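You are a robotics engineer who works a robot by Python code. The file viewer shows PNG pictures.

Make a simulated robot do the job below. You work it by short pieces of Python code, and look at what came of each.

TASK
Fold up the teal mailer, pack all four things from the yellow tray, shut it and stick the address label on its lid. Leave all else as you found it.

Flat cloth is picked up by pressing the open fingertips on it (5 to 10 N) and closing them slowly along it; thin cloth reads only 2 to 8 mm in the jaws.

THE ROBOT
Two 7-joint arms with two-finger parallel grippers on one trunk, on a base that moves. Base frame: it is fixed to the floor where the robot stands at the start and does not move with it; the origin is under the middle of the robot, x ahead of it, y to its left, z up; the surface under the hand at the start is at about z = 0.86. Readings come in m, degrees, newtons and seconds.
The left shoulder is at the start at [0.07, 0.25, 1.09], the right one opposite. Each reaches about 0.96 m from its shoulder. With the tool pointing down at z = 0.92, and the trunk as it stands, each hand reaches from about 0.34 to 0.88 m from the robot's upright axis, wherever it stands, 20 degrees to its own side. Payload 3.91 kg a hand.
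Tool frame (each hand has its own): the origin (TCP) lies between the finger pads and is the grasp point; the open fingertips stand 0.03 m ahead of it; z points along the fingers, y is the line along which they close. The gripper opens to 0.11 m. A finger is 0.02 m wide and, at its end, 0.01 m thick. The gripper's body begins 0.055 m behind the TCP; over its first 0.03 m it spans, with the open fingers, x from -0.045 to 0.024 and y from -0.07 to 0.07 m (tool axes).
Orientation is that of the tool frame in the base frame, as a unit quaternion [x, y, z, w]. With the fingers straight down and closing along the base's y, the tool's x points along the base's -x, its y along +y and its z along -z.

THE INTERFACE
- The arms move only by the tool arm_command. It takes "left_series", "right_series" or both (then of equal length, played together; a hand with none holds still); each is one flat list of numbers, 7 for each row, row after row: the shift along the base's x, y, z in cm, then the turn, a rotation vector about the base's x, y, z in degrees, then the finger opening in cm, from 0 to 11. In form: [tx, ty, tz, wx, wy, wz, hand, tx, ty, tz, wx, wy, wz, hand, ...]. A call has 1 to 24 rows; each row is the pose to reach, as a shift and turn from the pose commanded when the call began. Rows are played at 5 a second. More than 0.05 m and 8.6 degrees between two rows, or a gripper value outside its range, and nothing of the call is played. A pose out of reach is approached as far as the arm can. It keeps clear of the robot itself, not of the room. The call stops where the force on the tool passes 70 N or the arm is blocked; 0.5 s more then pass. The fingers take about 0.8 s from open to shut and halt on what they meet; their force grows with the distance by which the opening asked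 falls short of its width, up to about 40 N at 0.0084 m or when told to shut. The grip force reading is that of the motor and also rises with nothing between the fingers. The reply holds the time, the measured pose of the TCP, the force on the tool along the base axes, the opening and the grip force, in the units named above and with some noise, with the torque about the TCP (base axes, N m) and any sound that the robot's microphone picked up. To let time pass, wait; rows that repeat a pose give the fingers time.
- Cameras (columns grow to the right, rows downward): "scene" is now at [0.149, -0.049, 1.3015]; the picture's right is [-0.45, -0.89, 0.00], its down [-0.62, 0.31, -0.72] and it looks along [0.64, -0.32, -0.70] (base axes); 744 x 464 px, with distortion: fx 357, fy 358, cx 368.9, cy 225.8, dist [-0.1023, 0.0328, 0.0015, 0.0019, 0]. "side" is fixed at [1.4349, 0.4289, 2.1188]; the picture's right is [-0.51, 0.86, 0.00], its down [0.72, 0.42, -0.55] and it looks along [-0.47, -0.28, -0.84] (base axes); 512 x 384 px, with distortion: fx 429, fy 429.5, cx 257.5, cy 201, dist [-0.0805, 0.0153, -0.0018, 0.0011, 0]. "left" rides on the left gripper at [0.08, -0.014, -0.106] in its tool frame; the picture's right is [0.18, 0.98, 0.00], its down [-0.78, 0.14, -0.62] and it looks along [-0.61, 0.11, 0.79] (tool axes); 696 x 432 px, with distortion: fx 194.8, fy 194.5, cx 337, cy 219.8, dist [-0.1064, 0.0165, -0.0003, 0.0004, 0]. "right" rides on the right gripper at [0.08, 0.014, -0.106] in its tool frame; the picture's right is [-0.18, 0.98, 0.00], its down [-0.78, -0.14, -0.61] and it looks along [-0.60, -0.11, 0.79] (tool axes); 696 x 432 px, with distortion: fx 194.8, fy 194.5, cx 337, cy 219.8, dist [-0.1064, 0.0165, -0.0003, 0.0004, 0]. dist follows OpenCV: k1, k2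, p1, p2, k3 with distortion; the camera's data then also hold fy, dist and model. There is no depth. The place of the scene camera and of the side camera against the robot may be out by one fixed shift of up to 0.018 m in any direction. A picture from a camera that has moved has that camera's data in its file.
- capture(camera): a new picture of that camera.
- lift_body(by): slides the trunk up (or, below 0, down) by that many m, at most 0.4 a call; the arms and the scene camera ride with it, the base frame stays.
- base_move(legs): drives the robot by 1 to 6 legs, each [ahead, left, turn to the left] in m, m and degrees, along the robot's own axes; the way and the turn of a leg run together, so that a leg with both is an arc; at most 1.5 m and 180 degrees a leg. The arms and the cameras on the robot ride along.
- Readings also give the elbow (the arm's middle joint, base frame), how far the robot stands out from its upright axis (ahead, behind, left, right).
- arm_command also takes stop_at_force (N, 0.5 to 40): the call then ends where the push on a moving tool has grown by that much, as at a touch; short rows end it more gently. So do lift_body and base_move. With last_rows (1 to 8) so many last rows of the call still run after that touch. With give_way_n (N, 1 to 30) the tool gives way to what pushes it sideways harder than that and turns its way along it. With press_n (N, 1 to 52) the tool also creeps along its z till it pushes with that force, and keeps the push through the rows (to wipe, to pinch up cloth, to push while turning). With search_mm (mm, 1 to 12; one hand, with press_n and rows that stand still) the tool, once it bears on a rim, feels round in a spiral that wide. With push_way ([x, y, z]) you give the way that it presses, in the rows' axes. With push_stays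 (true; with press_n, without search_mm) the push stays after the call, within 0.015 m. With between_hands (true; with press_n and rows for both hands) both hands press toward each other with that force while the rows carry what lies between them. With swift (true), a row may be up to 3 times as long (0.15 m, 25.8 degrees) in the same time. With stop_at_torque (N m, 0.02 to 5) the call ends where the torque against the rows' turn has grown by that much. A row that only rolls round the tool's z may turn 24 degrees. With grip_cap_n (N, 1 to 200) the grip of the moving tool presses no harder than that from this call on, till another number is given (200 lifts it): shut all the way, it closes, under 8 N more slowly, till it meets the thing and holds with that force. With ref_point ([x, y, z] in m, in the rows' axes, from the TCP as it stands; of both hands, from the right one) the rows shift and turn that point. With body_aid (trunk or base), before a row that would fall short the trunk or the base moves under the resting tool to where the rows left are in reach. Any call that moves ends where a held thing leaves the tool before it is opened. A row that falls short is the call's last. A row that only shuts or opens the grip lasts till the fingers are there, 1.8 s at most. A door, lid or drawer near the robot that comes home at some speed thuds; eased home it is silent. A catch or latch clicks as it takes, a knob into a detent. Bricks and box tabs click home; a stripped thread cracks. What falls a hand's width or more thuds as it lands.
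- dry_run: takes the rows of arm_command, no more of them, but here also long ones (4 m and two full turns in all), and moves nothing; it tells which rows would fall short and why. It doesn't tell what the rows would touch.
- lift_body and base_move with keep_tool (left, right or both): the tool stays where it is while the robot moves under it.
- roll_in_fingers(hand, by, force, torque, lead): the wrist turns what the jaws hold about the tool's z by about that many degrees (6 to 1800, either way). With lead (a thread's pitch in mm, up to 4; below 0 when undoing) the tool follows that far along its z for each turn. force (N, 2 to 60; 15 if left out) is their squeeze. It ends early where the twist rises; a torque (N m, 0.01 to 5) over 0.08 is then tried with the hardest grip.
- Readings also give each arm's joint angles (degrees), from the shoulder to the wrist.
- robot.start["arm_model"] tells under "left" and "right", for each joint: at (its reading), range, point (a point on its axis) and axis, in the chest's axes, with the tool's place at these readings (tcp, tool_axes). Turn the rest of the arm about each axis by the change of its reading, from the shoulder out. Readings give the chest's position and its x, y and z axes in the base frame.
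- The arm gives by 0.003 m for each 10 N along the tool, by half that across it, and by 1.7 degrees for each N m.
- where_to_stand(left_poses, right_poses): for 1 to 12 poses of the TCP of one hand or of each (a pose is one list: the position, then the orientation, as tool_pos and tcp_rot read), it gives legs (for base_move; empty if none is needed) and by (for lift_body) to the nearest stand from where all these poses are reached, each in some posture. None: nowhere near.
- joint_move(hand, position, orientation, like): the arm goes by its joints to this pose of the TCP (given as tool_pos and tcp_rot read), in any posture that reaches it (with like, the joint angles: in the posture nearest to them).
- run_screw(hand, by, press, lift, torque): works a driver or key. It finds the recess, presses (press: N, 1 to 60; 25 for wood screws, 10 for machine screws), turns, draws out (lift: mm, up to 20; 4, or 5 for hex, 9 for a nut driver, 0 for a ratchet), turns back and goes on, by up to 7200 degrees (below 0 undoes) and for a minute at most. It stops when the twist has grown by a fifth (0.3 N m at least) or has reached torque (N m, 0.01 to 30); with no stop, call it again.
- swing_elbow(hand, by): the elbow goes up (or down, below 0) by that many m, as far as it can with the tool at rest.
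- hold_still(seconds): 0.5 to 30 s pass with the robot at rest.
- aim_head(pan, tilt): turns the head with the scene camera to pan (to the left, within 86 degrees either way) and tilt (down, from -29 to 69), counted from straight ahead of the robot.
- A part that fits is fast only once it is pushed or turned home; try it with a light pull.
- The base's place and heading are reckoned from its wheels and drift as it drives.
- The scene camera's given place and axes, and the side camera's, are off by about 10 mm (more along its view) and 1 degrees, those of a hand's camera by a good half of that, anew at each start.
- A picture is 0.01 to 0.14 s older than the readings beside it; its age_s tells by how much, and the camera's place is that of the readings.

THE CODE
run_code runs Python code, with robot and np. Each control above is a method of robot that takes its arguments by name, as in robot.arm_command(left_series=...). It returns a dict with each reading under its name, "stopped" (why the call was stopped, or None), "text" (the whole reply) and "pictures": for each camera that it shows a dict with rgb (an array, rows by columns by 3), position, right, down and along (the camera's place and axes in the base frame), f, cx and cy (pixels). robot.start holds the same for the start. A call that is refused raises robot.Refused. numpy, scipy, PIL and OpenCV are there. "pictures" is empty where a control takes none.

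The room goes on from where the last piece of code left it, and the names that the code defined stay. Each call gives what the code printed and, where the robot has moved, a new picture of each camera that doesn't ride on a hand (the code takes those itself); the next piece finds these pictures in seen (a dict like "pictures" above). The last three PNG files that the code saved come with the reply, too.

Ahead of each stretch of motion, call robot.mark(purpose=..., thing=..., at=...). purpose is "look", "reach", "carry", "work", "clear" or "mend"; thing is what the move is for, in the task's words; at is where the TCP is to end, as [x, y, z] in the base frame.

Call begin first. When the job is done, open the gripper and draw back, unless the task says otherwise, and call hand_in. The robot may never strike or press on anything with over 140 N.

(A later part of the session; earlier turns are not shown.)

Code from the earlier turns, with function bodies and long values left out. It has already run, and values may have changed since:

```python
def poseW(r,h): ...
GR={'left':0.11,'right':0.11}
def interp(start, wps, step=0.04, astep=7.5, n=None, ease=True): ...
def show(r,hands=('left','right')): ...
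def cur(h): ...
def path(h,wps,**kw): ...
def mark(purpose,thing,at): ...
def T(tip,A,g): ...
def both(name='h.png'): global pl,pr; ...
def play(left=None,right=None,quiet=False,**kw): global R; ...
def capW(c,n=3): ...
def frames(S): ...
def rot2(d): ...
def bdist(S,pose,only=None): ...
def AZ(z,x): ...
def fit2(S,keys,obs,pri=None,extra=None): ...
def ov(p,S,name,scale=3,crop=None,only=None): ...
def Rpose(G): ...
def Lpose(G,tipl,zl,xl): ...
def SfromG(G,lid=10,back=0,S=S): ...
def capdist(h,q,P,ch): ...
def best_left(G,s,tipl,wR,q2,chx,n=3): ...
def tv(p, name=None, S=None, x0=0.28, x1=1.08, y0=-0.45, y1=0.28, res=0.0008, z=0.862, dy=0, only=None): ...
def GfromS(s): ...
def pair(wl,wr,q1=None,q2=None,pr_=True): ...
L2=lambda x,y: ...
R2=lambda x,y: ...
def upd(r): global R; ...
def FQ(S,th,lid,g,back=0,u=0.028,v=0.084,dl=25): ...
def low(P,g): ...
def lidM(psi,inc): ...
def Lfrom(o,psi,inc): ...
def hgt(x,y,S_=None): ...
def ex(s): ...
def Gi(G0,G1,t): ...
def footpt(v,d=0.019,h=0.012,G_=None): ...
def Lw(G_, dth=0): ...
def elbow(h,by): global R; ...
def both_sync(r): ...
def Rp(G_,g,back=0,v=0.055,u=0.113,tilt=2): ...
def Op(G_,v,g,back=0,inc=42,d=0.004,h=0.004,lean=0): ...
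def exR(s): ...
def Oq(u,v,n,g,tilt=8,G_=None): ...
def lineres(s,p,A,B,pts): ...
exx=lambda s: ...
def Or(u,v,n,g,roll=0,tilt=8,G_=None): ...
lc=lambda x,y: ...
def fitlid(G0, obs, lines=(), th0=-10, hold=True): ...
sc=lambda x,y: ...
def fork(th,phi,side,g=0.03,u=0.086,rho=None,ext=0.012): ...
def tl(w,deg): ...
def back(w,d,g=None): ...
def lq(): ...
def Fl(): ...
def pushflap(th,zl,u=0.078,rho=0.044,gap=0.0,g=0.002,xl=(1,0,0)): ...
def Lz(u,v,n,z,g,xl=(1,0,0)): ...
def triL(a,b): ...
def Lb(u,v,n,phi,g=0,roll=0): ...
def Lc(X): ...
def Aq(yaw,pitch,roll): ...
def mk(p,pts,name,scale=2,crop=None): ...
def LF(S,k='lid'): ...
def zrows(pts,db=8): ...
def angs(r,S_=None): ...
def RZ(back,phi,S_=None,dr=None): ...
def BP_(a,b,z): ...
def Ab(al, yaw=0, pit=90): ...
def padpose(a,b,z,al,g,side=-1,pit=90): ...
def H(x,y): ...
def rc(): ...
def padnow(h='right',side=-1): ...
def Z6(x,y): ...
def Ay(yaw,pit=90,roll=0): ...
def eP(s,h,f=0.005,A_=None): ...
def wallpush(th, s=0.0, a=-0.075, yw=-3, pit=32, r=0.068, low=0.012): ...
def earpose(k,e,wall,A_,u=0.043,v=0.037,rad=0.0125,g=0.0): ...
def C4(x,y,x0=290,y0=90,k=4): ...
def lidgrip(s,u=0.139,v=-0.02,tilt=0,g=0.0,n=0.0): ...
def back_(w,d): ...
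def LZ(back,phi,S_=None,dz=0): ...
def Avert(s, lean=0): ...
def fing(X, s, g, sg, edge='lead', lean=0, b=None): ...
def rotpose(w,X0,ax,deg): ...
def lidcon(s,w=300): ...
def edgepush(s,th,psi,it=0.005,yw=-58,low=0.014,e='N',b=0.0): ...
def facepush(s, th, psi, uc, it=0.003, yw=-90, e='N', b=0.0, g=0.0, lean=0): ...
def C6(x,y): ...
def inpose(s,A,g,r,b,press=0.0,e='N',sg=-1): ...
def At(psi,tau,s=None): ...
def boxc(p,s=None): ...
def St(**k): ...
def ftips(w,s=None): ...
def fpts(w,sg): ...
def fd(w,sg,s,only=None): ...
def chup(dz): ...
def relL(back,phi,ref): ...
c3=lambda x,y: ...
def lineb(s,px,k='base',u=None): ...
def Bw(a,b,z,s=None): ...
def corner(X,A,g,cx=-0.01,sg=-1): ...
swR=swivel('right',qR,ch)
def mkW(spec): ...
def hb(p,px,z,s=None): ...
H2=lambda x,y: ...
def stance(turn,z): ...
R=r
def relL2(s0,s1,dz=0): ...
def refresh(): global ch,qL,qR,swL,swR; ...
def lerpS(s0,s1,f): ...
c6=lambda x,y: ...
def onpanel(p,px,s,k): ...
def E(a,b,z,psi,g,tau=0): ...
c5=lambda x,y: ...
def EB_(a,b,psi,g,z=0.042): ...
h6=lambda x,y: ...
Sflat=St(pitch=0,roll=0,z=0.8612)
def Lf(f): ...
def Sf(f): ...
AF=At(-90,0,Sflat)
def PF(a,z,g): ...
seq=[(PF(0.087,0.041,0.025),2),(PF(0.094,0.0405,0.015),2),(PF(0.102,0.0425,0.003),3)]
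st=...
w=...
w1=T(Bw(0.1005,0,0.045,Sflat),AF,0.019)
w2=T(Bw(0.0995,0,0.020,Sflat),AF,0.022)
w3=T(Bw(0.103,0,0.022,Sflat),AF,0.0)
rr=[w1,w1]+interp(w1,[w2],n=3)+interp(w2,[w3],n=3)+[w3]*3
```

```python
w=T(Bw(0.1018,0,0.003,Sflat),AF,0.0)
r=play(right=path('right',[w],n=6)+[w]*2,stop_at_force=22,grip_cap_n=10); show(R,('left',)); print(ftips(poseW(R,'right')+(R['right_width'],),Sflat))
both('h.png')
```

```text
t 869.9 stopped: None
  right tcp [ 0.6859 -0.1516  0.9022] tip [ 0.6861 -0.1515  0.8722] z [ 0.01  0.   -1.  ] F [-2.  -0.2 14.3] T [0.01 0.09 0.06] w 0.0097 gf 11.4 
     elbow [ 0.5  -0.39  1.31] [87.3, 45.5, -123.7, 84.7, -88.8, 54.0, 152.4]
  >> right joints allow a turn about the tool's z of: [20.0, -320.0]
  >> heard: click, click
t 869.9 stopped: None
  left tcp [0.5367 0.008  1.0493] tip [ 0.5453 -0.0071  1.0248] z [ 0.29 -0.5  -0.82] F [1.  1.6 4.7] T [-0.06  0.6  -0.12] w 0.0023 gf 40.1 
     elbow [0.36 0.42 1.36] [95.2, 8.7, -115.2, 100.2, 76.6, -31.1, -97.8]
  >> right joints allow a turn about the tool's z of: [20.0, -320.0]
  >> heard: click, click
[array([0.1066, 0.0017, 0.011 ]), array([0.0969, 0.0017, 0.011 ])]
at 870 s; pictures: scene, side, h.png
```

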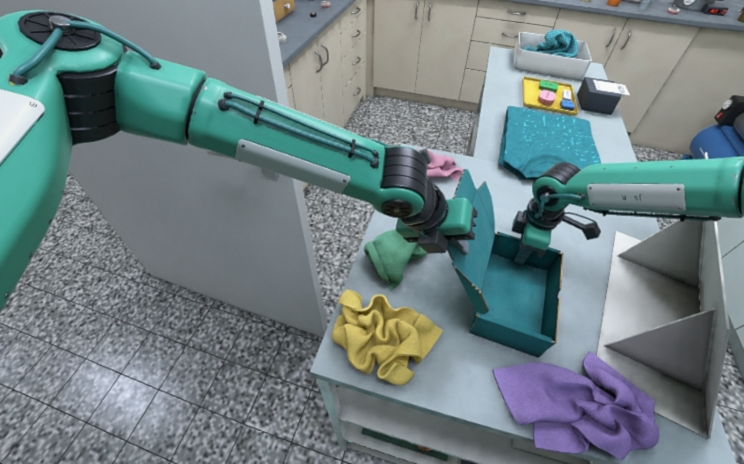

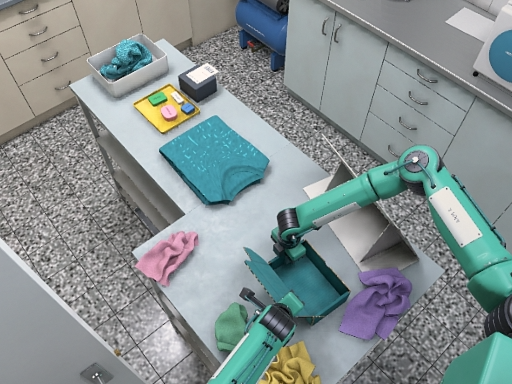

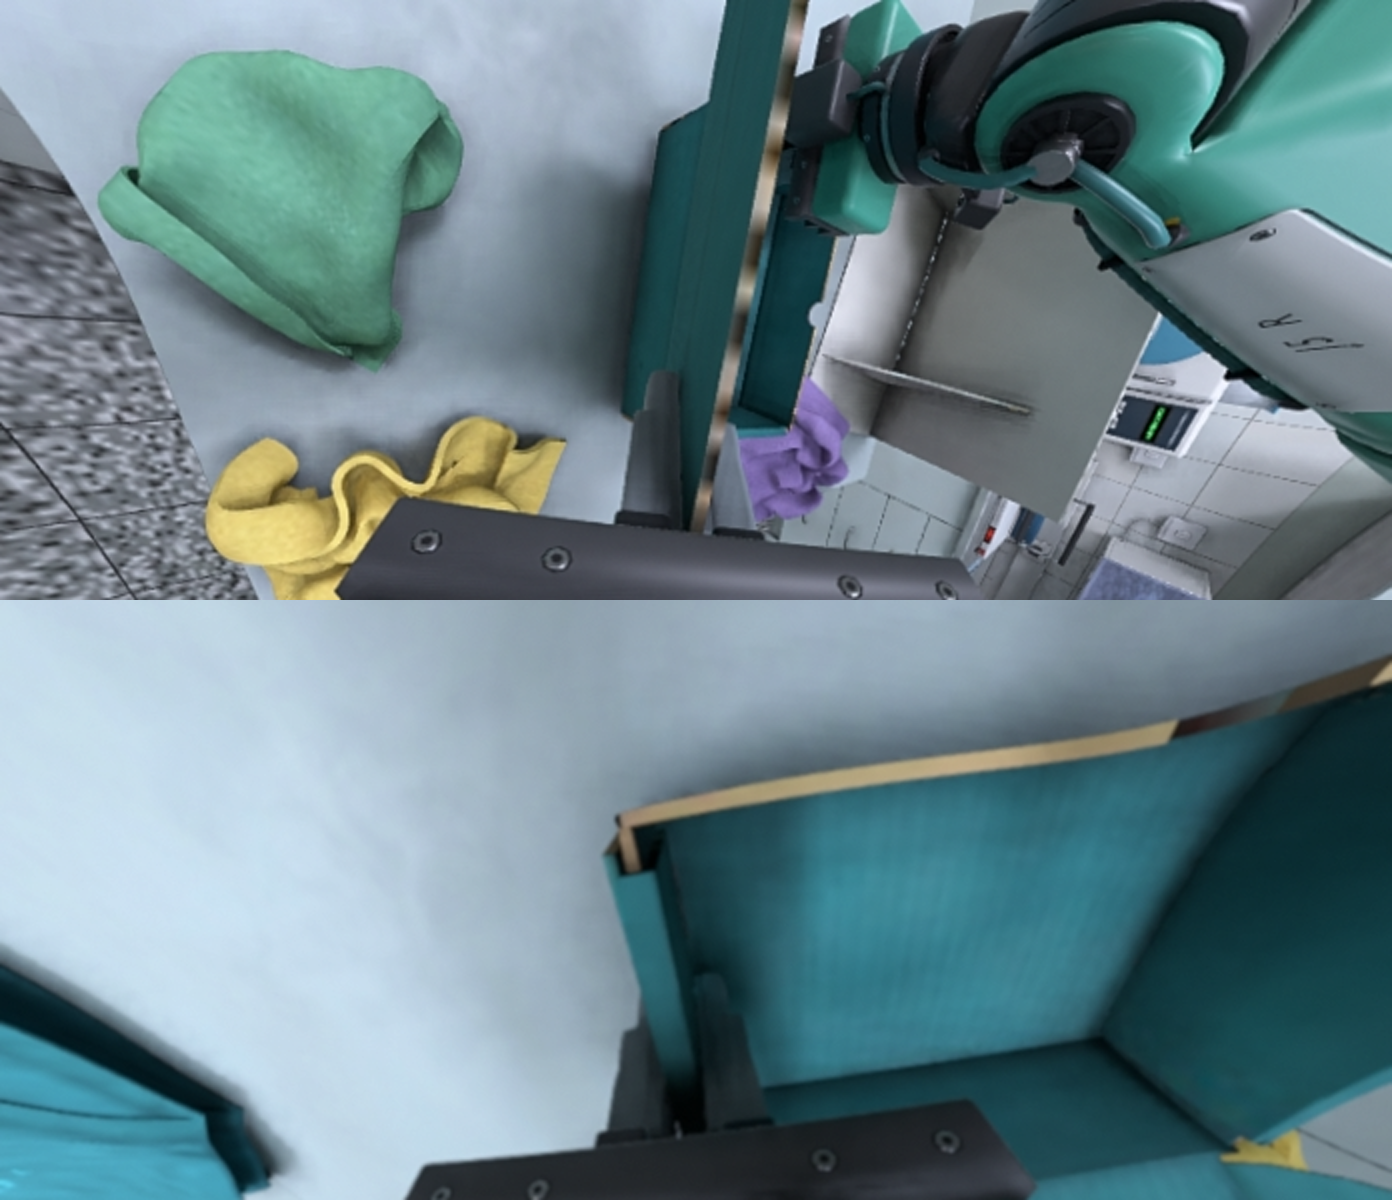

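```python
ps=capW('scene',3)
S=dict(Sflat); S.update(sideF=90,innF=180,eFF=90,eBF=90,dustF=0)
S=fit2(S,['x','y','yaw','back','lid'],[],pri={'x':0.002,'y':0.002,'yaw':0.5,'back':2},extra=lambda s:lidcon(s,300))
ov(ps,S,'b.png',5,(430,160,590,360))
o,M=LF(S); print('left tip in lid frame',M.T@(poseW(R,'left')[0]+0.03*poseW(R,'left')[1][:,2]-o))
def flappost(s,e,th,u,v,dl,lean=0,gap=0.0,yaw=0):
    # closed fingers as a post on the flap's outer face
    s=dict(s); s['dust'+e]=th; o,U,V,N=frames(s)['lid']; fo,fu,fv,fn=frames(s)['dust'+e]
    z=-(U*np.cos(np.radians(dl))+N*np.sin(np.radians(dl))); z=z*np.cos(np.radians(lean))-V*np.sin(np.radians(lean))
    A_=AZ(z,V*np.cos(np.radians(yaw))+N*np.sin(np.radians(yaw)))
    C=np.array([[x,y,0] for x in(-0.0085,0.0085) for y in(-0.009,0.009)])@A_.T; d=C@fn; w=np.exp((d-d.max())/0.002); w/=w.sum(); c=w@C; c=c+fn*(d.max()-c@fn)
    return T(fo+u*fu+v*fv-fn*(0.0015+gap)-c,A_,0.0)
refresh()
FF=[flappost(S,'F',0,0.075,0.10,8,8,0.012),flappost(S,'F',0,0.046,0.088,6,8,0.008),flappost(S,'F',25,0.043,0.088,10,6),flappost(S,'F',55,0.043,0.086,18,4),flappost(S,'F',90,0.043,0.084,28,0),flappost(S,'F',125,0.043,0.082,38,0),flappost(S,'F',160,0.043,0.08,45,0)]
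for w,th in zip(FF,[0,0,25,55,90,125,160]):
    print(th,boxc(w[0]+0.03*w[1][:,2]).round(3),bdist(S,w,['lid','tuck','sideF','topF','back'])[0]); pair(cur('left'),w)
FN=[flappost(S,'N',60,0.04,0.07,52,0,0.008),flappost(S,'N',90,0.04,0.07,52,0),flappost(S,'N',125,0.04,0.07,54,0),flappost(S,'N',160,0.04,0.07,56,0)]
for w,th in zip(FN,[60,90,125,160]):
    print(th,boxc(w[0]+0.03*w[1][:,2]).round(3),bdist(S,w,['lid','tuck','sideN','topN','back'])[0]); pair(cur('left'),w)
```

```text
{'x': 0.5852, 'y': -0.1426, 'yaw': -5.5782, 'back': 85.882, 'lid': -25.3581}
res [ 0.3  0.1  0.5 -0.2 -0.4 -0.2 -0.2  0.1  1.7 -1.4]
left tip in lid frame [ 0.1132 -0.0529 -0.0035]
0 [0.176 0.142 0.144] 0.054
[  95.    8. -115.   99.   77.  -31.  -99.] 0.0 [  89.   12. -119.   40.  -76.   93.   50.] 0.0 arm 0.091 g 0.134 door 0.293 board 0.179
0 [0.147 0.132 0.135] 0.023
[  95.    8. -115.   99.   77.  -31.  -99.] 0.0 [  90.   15. -120.   50.  -77.   92.   57.] 0.0 arm 0.081 g 0.105 door 0.293 board 0.174
25 [0.148 0.109 0.148] 0.022
[  95.    8. -115.   99.   77.  -31.  -99.] 0.0 [  94.   22. -120.   60.  -77.   87.   58.] 0.0 arm 0.103 g 0.1 door 0.293 board 0.172
55 [0.134 0.093 0.156] 0.012
[  95.    8. -115.   99.   77.  -31.  -99.] 0.0 [  98.   29. -122.   72.  -75.   78.   61.] 0.0 arm 0.095 g 0.082 door 0.293 board 0.175
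90 [0.11  0.076 0.161] 0.021
[  95.    8. -115.   99.   77.  -31.  -99.] 0.0 [ 103.   38. -125.   86.  -77.   66.   65.] 0.0 arm 0.079 g 0.069 door 0.293 board 0.182
125 [0.085 0.073 0.155] 0.03
[  95.    8. -115.   99.   77.  -31.  -99.] 0.0 [ 105.   44. -128.   94.  -76.   55.   64.] 0.0 arm 0.077 g 0.069 door 0.293 board 0.16
160 [0.068 0.089 0.142] 0.011
[  95.    8. -115.   99.   77.  -31.  -99.] 0.0 [ 104.   46. -129.   97.  -75.   46.   64.] 0.0 arm 0.068 g 0.062 door 0.293 board 0.143
60 [-0.137  0.088  0.145] 0.03
[  95.    8. -115.   99.   77.  -31.  -99.] 0.0 [ 110.   52. -138.  133. -111.   37.  107.] 0.0 arm -0.015 g 0.002 door 0.293 board 0.122
90 [-0.11   0.072  0.147] 0.03
[  95.    8. -115.   99.   77.  -31.  -99.] 0.0 [ 112.   55. -139.  130. -104.   36.   97.] 0.0 arm -0.011 g 0.006 door 0.293 board 0.115
125 [-0.087  0.07   0.141] 0.029
[  95.    8. -115.   99.   77.  -31.  -99.] 0.0 [ 111.   56. -139.  126. -100.   33.   90.] 0.0 arm -0.005 g 0.008 door 0.293 board 0.104
160 [-0.071  0.085  0.131] 0.012
[  95.    8. -115.   99.   77.  -31.  -99.] 0.0 [ 107.   55. -137.  122.  -98.   31.   88.] 0.0 arm -0.01 g 0.002 door 0.293 board 0.1
at 870 s; pictures: b.png
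```

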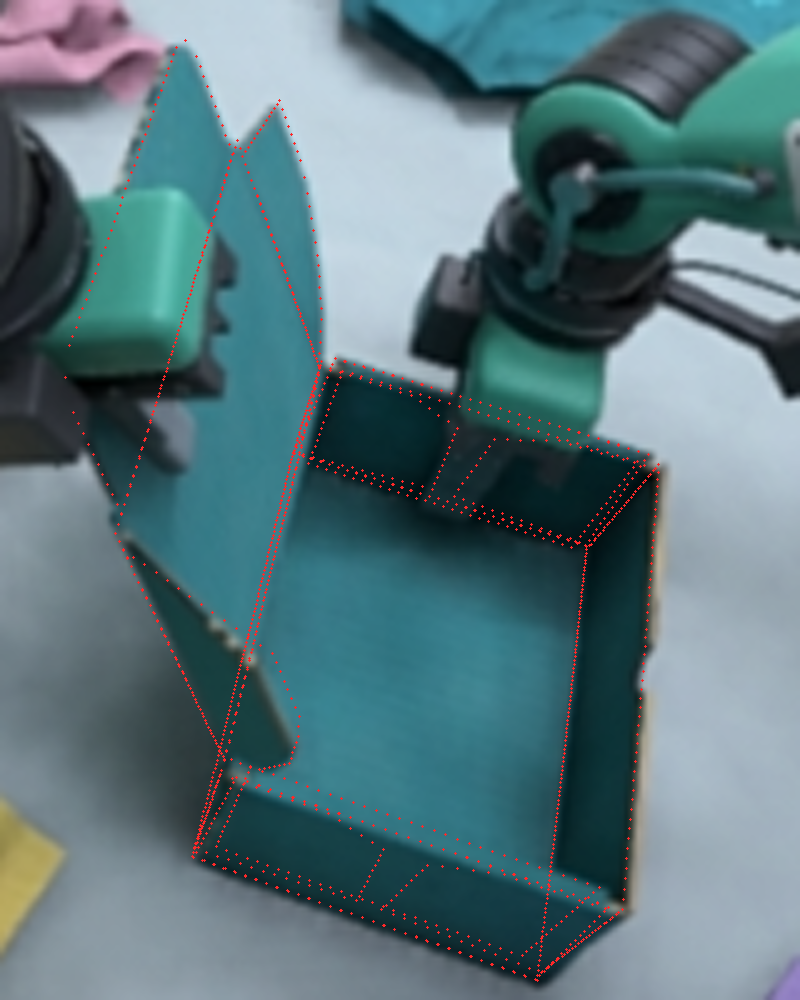

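```python
for dl,yaw,lean in [(70,0,0),(75,0,0),(75,0,10),(70,45,0),(65,70,0),(80,0,10)]:
    print('dl',dl,'yaw',yaw,'lean',lean)
    for th in (60,110,160):
        w=flappost(S,'N',th,0.04,0.07,dl,lean,0.008 if th==60 else 0,yaw)
        print('  ',th,bdist(S,w,['lid','tuck','sideN','topN','back','front'])[0],end=' '); pair(cur('left'),w)
```

```text
dl 70 yaw 0 lean 0
   60 0.034 [  95.    8. -115.   99.   77.  -31.  -99.] 0.0 [ 108.   62. -143.  133. -123.   17.  106.] 0.0 arm 0.022 g 0.019 door 0.293 board 0.06
   110 0.034 [  95.    8. -115.   99.   77.  -31.  -99.] 0.0 [ 109.   65. -143.  127.  -98.   16.   79.] 0.0 arm 0.03 g 0.034 door 0.293 board 0.052
   160 0.013 [  95.    8. -115.   99.   77.  -31.  -99.] 0.0 [ 104.   61. -139.  122.  -92.   16.   74.] 0.0 arm 0.018 g 0.023 door 0.293 board 0.054
dl 75 yaw 0 lean 0
   60 0.036 [  95.    8. -115.   99.   77.  -31.  -99.] 0.0 [ 106.   65. -144.  132. -126.   12.  105.] 0.0 arm 0.034 g 0.029 door 0.293 board 0.041
   110 0.035 [  95.    8. -115.   99.   77.  -31.  -99.] 0.0 [ 107.   67. -143.  126.  -89.   11.   68.] 0.0 arm 0.04 g 0.039 door 0.293 board 0.035
   160 0.014 [  95.    8. -115.   99.   77.  -31.  -99.] 0.0 [ 102.   63. -138.  121.  -81.   11.   61.] 0.0 arm 0.028 g 0.029 door 0.293 board 0.037
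dl 75 yaw 0 lean 10
   60 0.035 [  95.    8. -115.   99.   77.  -31.  -99.] 0.0 [ 106.   64. -142.  126.  -61.   16.   42.] 0.0 arm 0.029 g 0.03 door 0.293 board 0.043
   110 0.035 [  95.    8. -115.   99.   77.  -31.  -99.] 0.0 [ 106.   65. -141.  120.  -47.   21.   27.] 0.0 arm 0.042 g 0.039 door 0.293 board 0.038
   160 0.013 [  95.    8. -115.   99.   77.  -31.  -99.] 0.0 [ 101.   61. -136.  115.  -43.   22.   24.] 0.0 arm 0.035 g 0.029 door 0.293 board 0.039
dl 70 yaw 45 lean 0
   60 0.035 [  95.    8. -115.   99.   77.  -31.  -99.] 0.0 [ 107.   63. -144.  133. -123.   17.  123.] 0.0 arm 0.023 g 0.023 door 0.293 board 0.053
   110 0.034 [  95.    8. -115.   99.   77.  -31.  -99.] 0.0 [ 109.   65. -143.  127.  -99.   16.   99.] 0.0 arm 0.03 g 0.028 door 0.293 board 0.051
   160 0.012 [  95.    8. -115.   99.   77.  -31.  -99.] 0.0 [ 104.   61. -139.  122.  -93.   16.   94.] 0.0 arm 0.02 g 0.019 door 0.293 board 0.055
dl 65 yaw 70 lean 0
   60 0.036 [  95.    8. -115.   99.   77.  -31.  -99.] 0.0 [ 109.   61. -143.  134. -121.   23.  156.] 0.0 arm 0.015 g 0.007 door 0.293 board 0.073
   110 0.03 [  95.    8. -115.   99.   77.  -31.  -99.] 0.0 [ 111.   62. -143.  128. -103.   22.  137.] 0.0 arm 0.026 g 0.021 door 0.293 board 0.074
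   160 0.011 [  95.    8. -115.   99.   77.  -31.  -99.] 0.0 [ 106.   59. -138.  122.  -95.   21.  129.] 0.0 arm 0.031 g 0.024 door 0.293 board 0.071
dl 80 yaw 0 lean 10
   60 0.037 [  95.    8. -115.   99.   77.  -31.  -99.] 0.0 [ 103.   66. -141.  126.  -43.   14.   21.] 0.0 arm 0.041 g 0.04 door 0.293 board 0.024
   110 0.036 [  95.    8. -115.   99.   77.  -31.  -99.] 0.0 [ 104.   67. -140.  119.  -34.   21.   12.] 0.0 arm 0.051 g 0.039 door 0.293 board 0.021
   160 0.014 [  95.    8. -115.   99.   77.  -31.  -99.] 0.0 [  98.   63. -135.  114.  -30.   21.    9.] 0.0 arm 0.044 g 0.028 door 0.293 board 0.023
at 870 s; pictures: none, as the robot has not moved
```

```python
p,A_=poseW(R,'right'); GR['right']=0.0097
w1=(p+np.array([0,0,0.002]),AF,0.028); w2=T(Bw(0.104,0.002,0.088),AF,0.028); w3=T(Bw(0.18,0.05,0.135),At(-35,-10),0.0)
rr=path('right',[w1],n=2)+interp(w1,[w2],n=3)
r2=interp(w2,[w3,FF[0],FF[1]],step=0.035)
print(len(r2),[bdist(S,w)[0] for w in r2],min(pair(cur('left'),w,pr_=False)[0] for w in r2))
mark('reach','far lid flap of the mailer',FF[1][0])
r=play(right=rr+r2,grip_cap_n=200); rc(); both('h.png'); ps=capW('scene',3); ov(ps,S,'b.png',5,(430,130,590,360))
```

```text
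15 [0.023, 0.028, 0.034, 0.041, 0.044, 0.044, 0.043, 0.044, 0.034, 0.021, 0.015, 0.009, 0.007, 0.005, 0.002] 0.081
t 874.9 stopped: None
  right tcp [ 0.7468 -0.0135  1.0237] tip [ 0.7415 -0.0247  0.9964] z [-0.18 -0.37 -0.91] F [ 0.4 -0.6  0.2] T [0.02 0.02 0.01] w 0.0 gf 27.7 
     elbow [ 0.54 -0.2   1.33] [90.1, 17.1, -116.9, 53.7, -79.3, 92.2, 58.7]
  >> right joints allow a turn about the tool's z of: [120.0, -230.0]
swivel 25 [0.17  0.193 0.375 0.326 0.4  ] door 0.291 arms 0.083
at 875 s; pictures: scene, side, h.png, b.png
```

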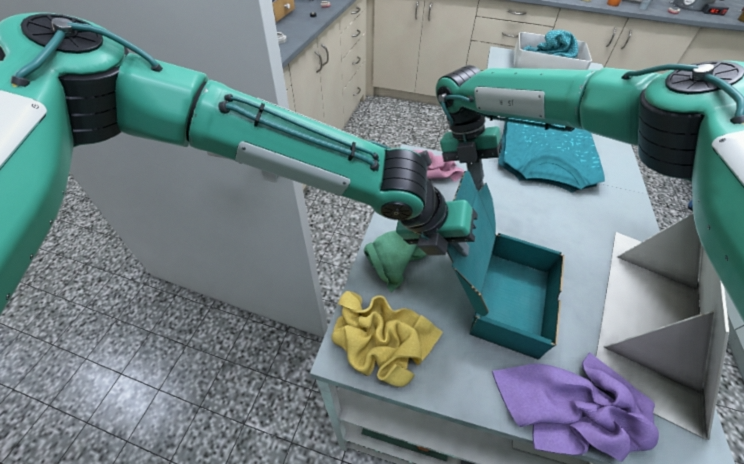

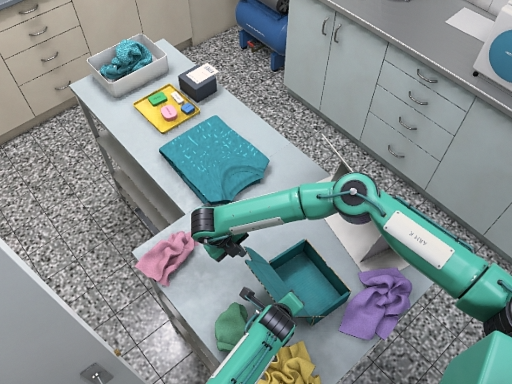

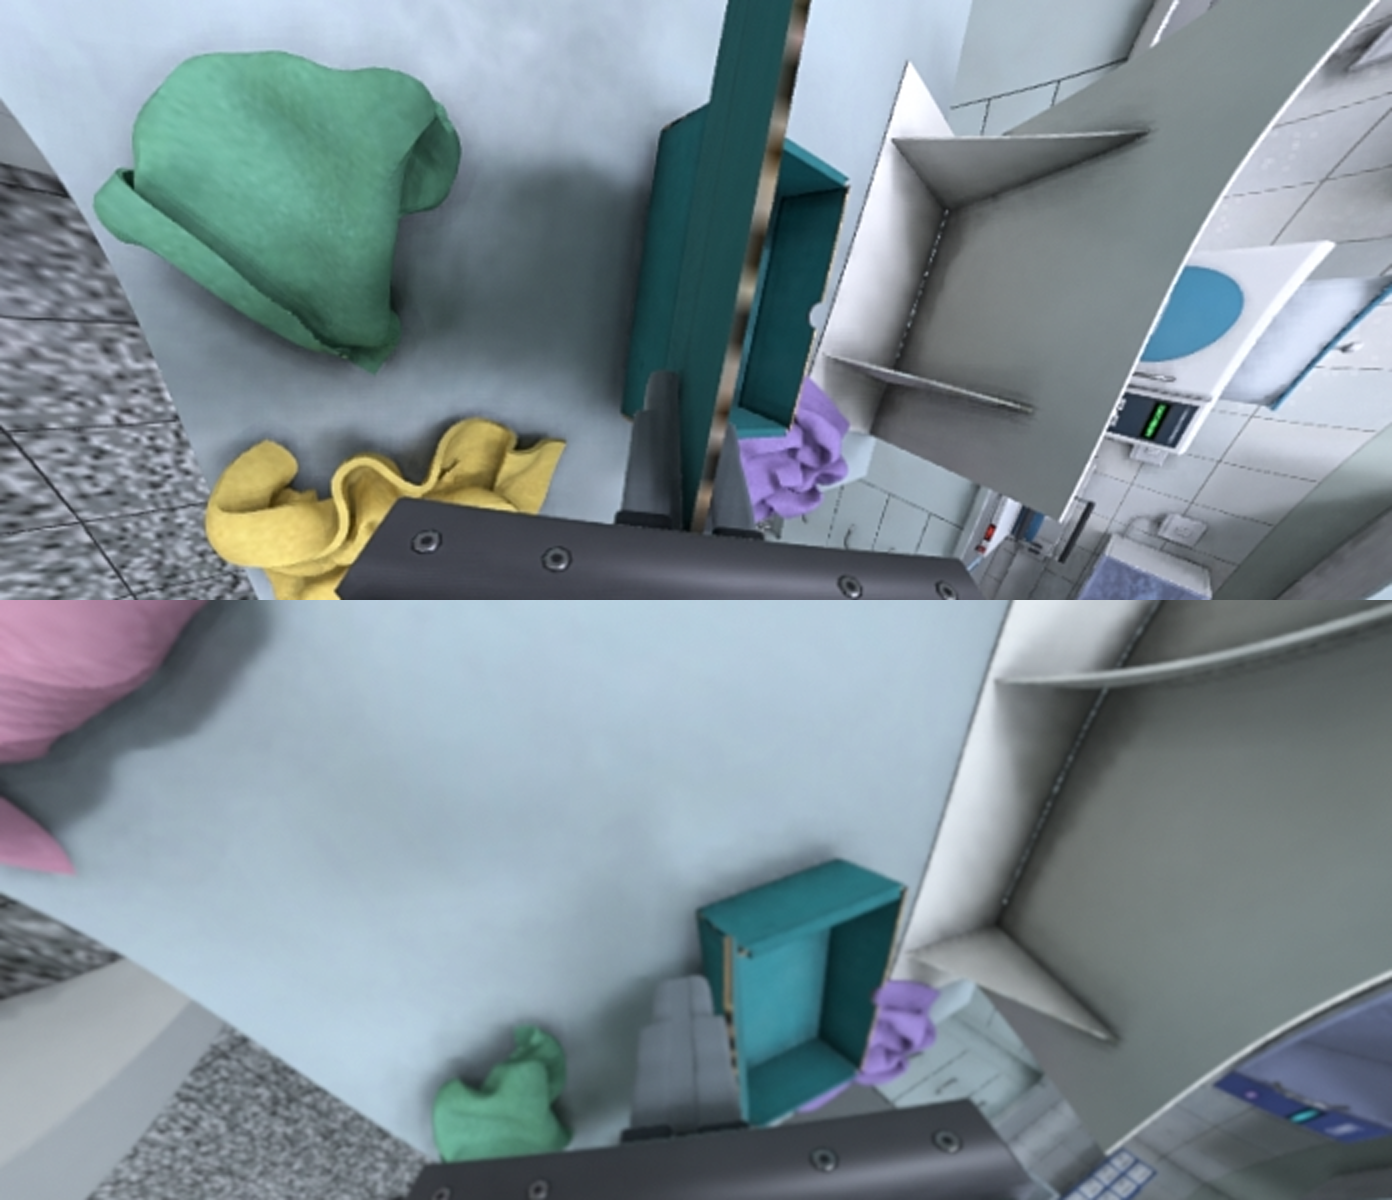

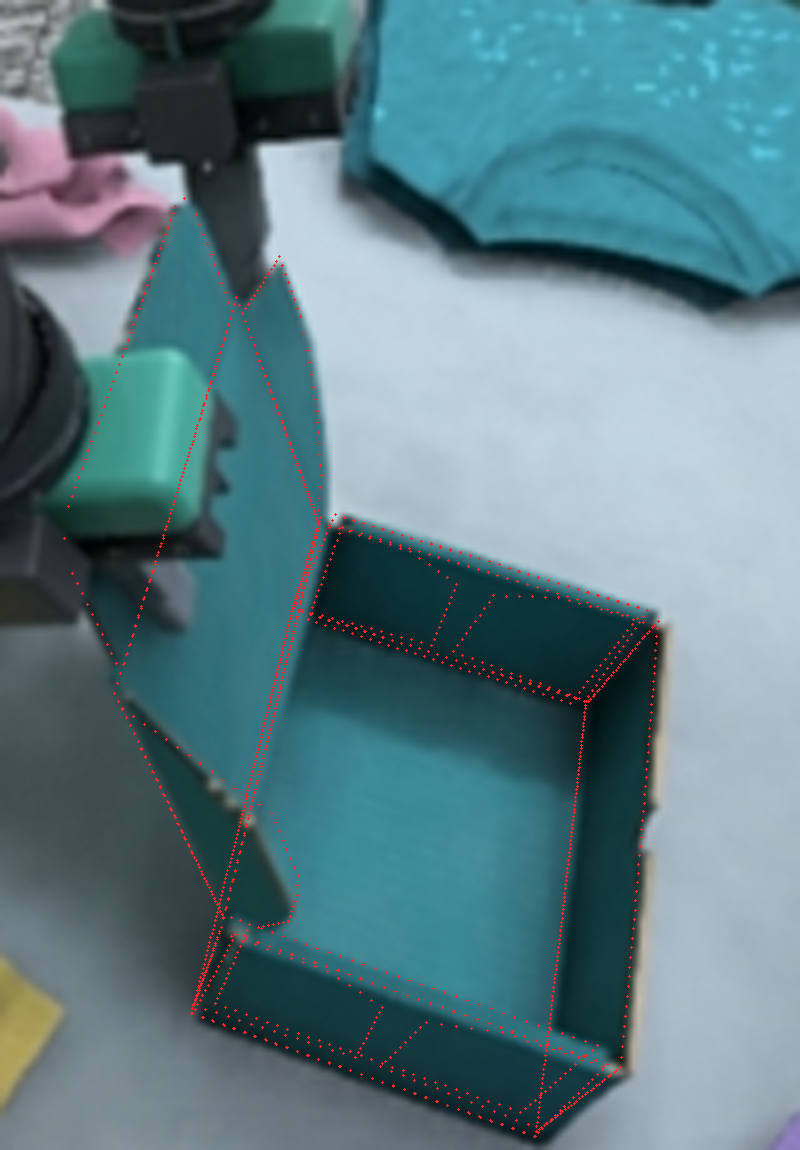

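```python
mark('work','far lid flap of the mailer',FF[-1][0])
r=play(right=path('right',FF[2:6],step=0.015,astep=5))
w=flappost(S,'F',142,0.043,0.081,41,0)
r=play(right=path('right',[w,FF[6]],n=4)+[FF[6]],stop_at_force=6); show(R,('left',)); rc(); both('h.png'); ps=capW('scene',3); ov(ps,St(dustF=160),'b.png',5,(430,130,590,360))
```

```text
t 877.2 stopped: None
  right tcp [ 0.6779 -0.0827  1.0446] tip [ 0.6784 -0.0784  1.0149] z [ 0.02  0.14 -0.99] F [ 3.2 -0.8  0.6] T [ 0.02 -0.08 -0.01] w 0.0 gf 27.4 
     elbow [ 0.49 -0.41  1.35] [96.0, 48.9, -112.9, 95.2, -84.5, 63.5, 66.4]
  >> right joints allow a turn about the tool's z of: [110.0, -230.0]
t 878.7 stopped: None
  right tcp [ 0.6616 -0.0687  1.0323] tip [ 0.6624 -0.0608  1.0034] z [ 0.03  0.26 -0.96] F [ 1.3 -1.3  1.6] T [-0.01 -0.01 -0.01] w 0.0 gf 27.4 
     elbow [ 0.48 -0.43  1.34] [94.2, 51.0, -112.7, 98.6, -84.2, 56.0, 67.1]
  >> right joints allow a turn about the tool's z of: [110.0, -230.0]
t 878.7 stopped: None
  left tcp [0.5331 0.0087 1.049 ] tip [ 0.5415 -0.0066  1.0246] z [ 0.28 -0.51 -0.81] F [-3.1  1.   2.1] T [-0.15  0.16 -0.18] w 0.0023 gf 40.1 
     elbow [0.36 0.42 1.36] [95.5, 8.8, -115.1, 100.5, 77.7, -31.0, -99.0]
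  >> right joints allow a turn about the tool's z of: [110.0, -230.0]
swivel 15 [0.148 0.114 0.22  0.193 0.259] door 0.293 arms 0.069
at 879 s; pictures: scene, side, h.png, b.png
```

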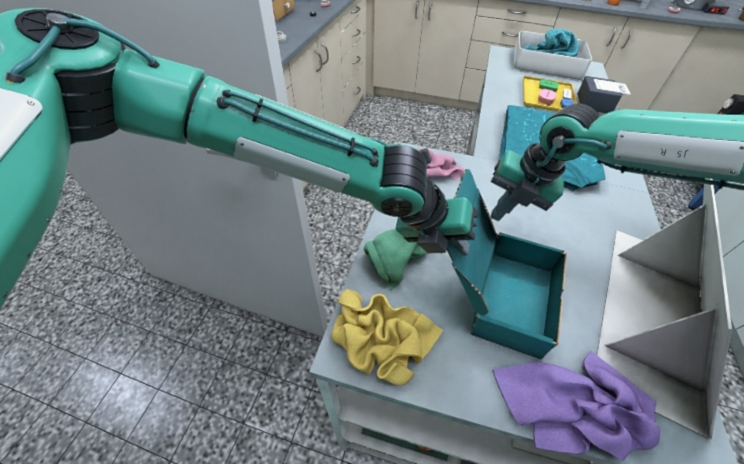

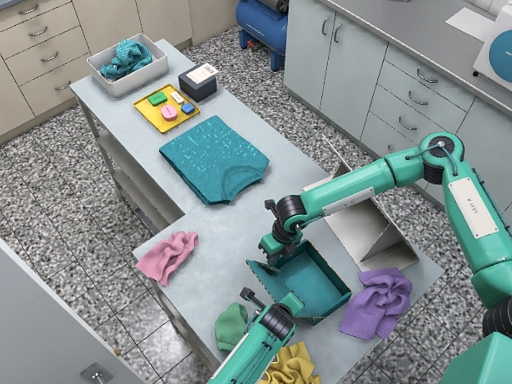

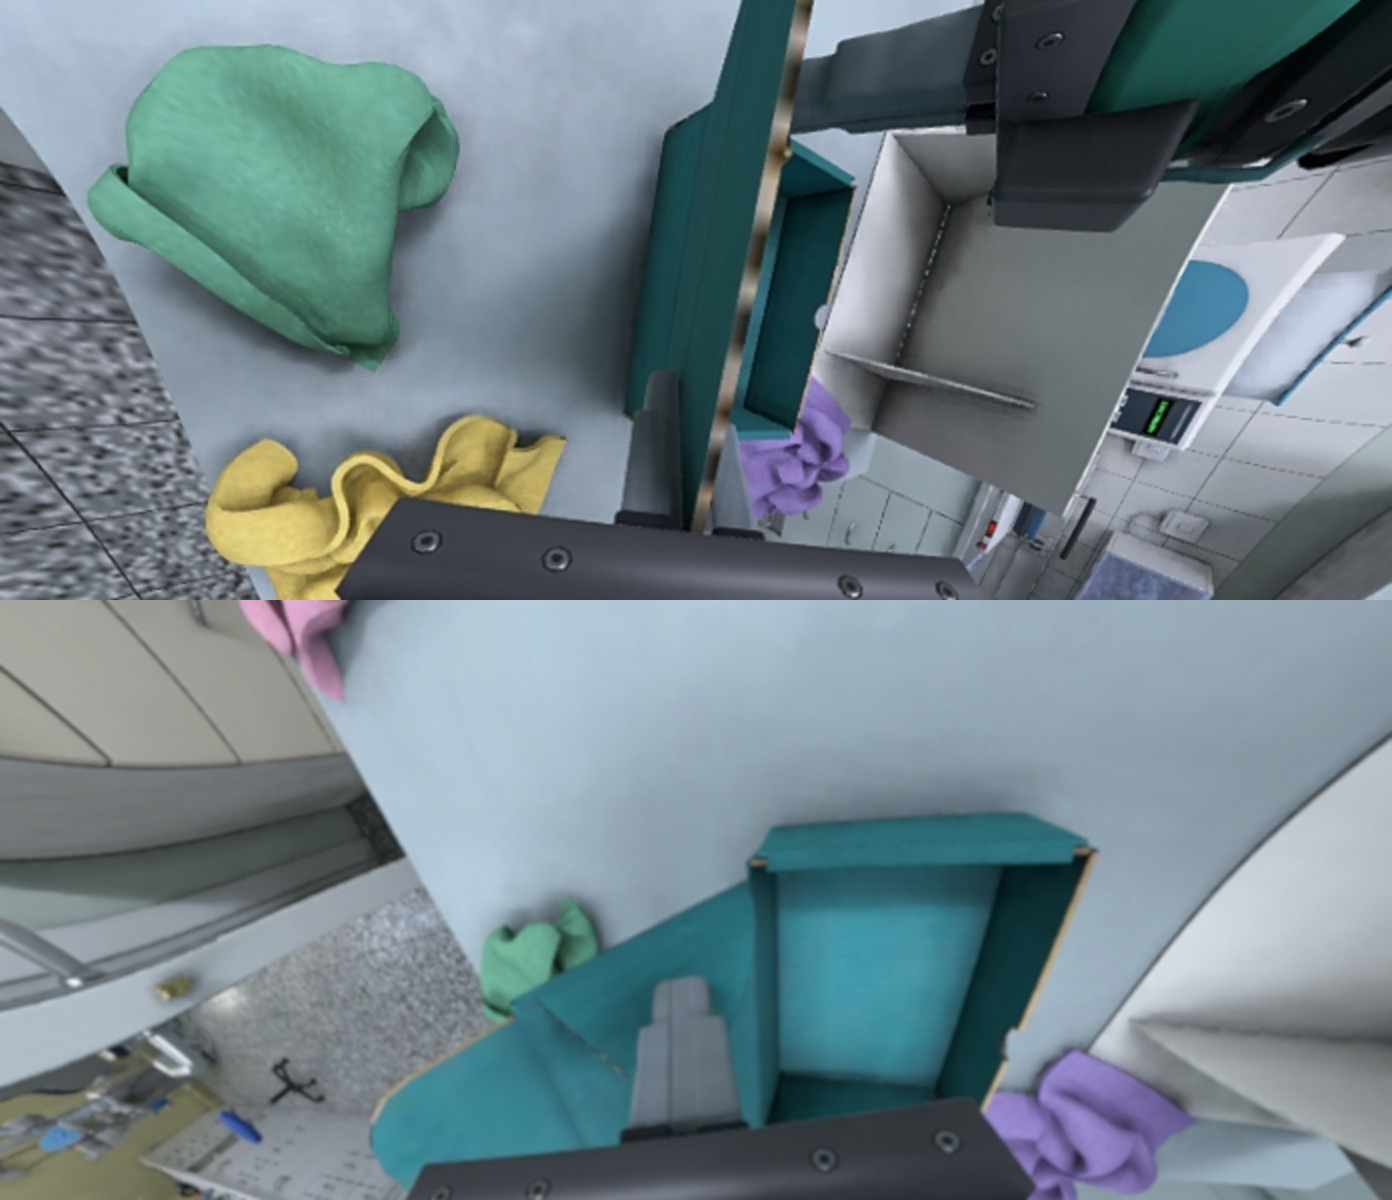

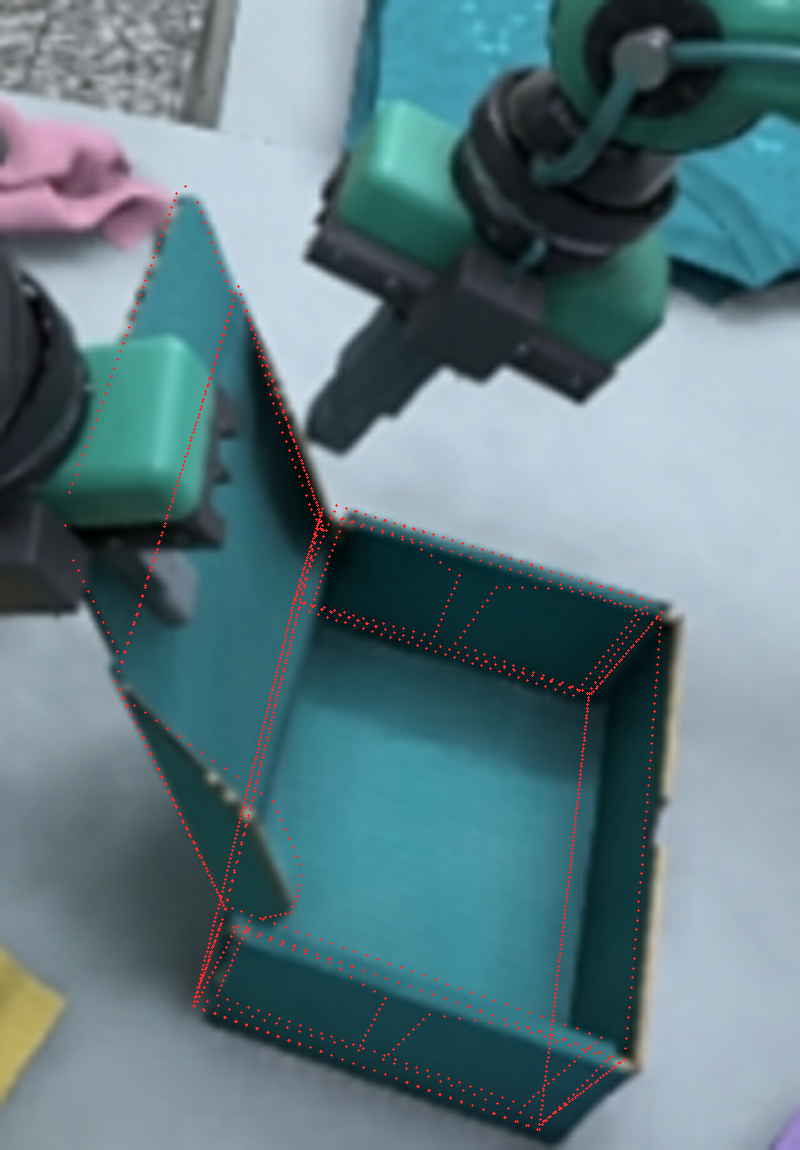

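```python
S['y']-=0.002
S=fit2(S,['x','y','yaw','back','lid'],[],pri={'x':0.002,'y':0.002,'yaw':0.5,'back':2},extra=lambda s:lidcon(s,300))
o,M=LF(S); U_,V_,N_=M.T
def lidpose(v,a,n,A_,g=0.0): return T(o+v*U_+a*V_+n*N_,A_,g)
FN=[flappost(S,'N',55,0.042,0.07,70,12,0.008),flappost(S,'N',90,0.04,0.07,72,12),flappost(S,'N',125,0.04,0.07,73,12),flappost(S,'N',160,0.04,0.07,73,12)]
Aa=flappost(S,'N',90,0.04,0.07,58,6)[1]; Ab=flappost(S,'N',90,0.04,0.07,66,10)[1]
way=[lidpose(0.08,0.075,0.072,flappost(S,'N',90,0.04,0.07,48,2)[1]),lidpose(0.07,-0.02,0.072,Aa),lidpose(0.066,-0.135,0.066,Ab),lidpose(0.068,-0.148,0.045,FN[0][1]),FN[0]]
rr=path('right',way,step=0.035); refresh(); Sx=St(dustF=88,dustN=58)
for w in rr[::2]+FN: print(boxc(w[0]+0.03*w[1][:,2]).round(3),bdist(Sx,w)[0],end=' '); pair(cur('left'),w)
print(swR)
```

```text
{'x': 0.5847, 'y': -0.144, 'yaw': -5.4048, 'back': 85.2563, 'lid': -24.9818}
res [-0.2  0.3  0.3 -0.3  0.4 -0.5 -0.2 -0.1  1.6 -0.5]
[0.071 0.077 0.152] 0.019 [  95.    8. -115.  100.   77.  -31.  -99.] 0.0 [  95.   53. -113.   98.  -81.   56.   63.] 0.0 arm 0.08 g 0.074 door 0.292 board 0.113
[0.042 0.048 0.169] 0.049 [  95.    8. -115.  100.   77.  -31.  -99.] 0.0 [  98.   60. -116.  104.  -75.   53.   58.] 0.0 arm 0.086 g 0.071 door 0.292 board 0.105
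[-0.026  0.045  0.163] 0.062 [  95.    8. -115.  100.   77.  -31.  -99.] 0.0 [  98.   67. -119.  114.  -75.   46.   57.] 0.0 arm 0.055 g 0.049 door 0.292 board 0.079
[-0.094  0.047  0.159] 0.029 [  95.    8. -115.  100.   77.  -31.  -99.] 0.0 [  97.   71. -121.  124.  -77.   40.   59.] 0.0 arm 0.039 g 0.05 door 0.292 board 0.06
[-0.147  0.071  0.148] 0.004 [  95.    8. -115.  100.   77.  -31.  -99.] 0.0 [  89.   71. -119.  128.  -78.   33.   57.] 0.0 arm 0.032 g 0.033 door 0.292 board 0.036
[-0.141  0.087  0.147] 0.002 [  95.    8. -115.  100.   77.  -31.  -99.] 0.0 [  89.   68. -118.  127.  -78.   32.   59.] 0.0 arm 0.016 g 0.018 door 0.292 board 0.042
[-0.11   0.072  0.149] 0.004 [  95.    8. -115.  100.   77.  -31.  -99.] 0.0 [  88.   71. -116.  122.  -68.   34.   47.] 0.0 arm 0.033 g 0.041 door 0.292 board 0.033
[-0.087  0.073  0.142] 0.021 [  95.    8. -115.  100.   77.  -31.  -99.] 0.0 [  86.   69. -114.  118.  -63.   34.   41.] 0.0 arm 0.039 g 0.035 door 0.292 board 0.026
[-0.071  0.088  0.131] 0.013 [  95.    8. -115.  100.   77.  -31.  -99.] 0.0 [  84.   66. -113.  114.  -61.   34.   40.] 0.0 arm 0.032 g 0.029 door 0.292 board 0.026
15.487158269648077
at 879 s; pictures: none, as the robot has not moved
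```

```python
FN[0]=flappost(S,'N',58,0.044,0.068,74,10,0.008)
way[-1]=FN[0]; way[-2]=lidpose(0.066,-0.147,0.05,flappost(S,'N',90,0.04,0.07,70,10)[1])
rr=path('right',way,step=0.03)
print([pair(cur('left'),w,pr_=False)[:2] for w in rr[-4:]])
mark('reach','near lid flap of the mailer',FN[0][0])
r=play(right=rr); rc(); both('h.png'); ps=capW('scene',3); ov(ps,Sx,'b.png',5,(430,130,590,360))
```

```text
[(np.float64(0.039), np.float64(0.059)), (np.float64(0.043), np.float64(0.049)), (np.float64(0.039), np.float64(0.032)), (np.float64(0.03), np.float64(0.027))]
t 882.0 stopped: None
  right tcp [ 0.4568 -0.0714  1.028 ] tip [ 0.4535 -0.0504  1.0069] z [-0.11  0.7  -0.7 ] F [ 0.2 -0.2  0.1] T [-0.06  0.01  0.02] w 0.0 gf 27.8 
     elbow [ 0.38 -0.53  1.31] [81.7, 71.9, -112.2, 127.8, -79.8, 29.0, 56.4]
  >> right joints allow a turn about the tool's z of: [130.0, -230.0]
swivel 14 [0.175 0.025 0.089 0.135 0.181] door 0.292 arms 0.034
at 882 s; pictures: scene, side, h.png, b.png
```

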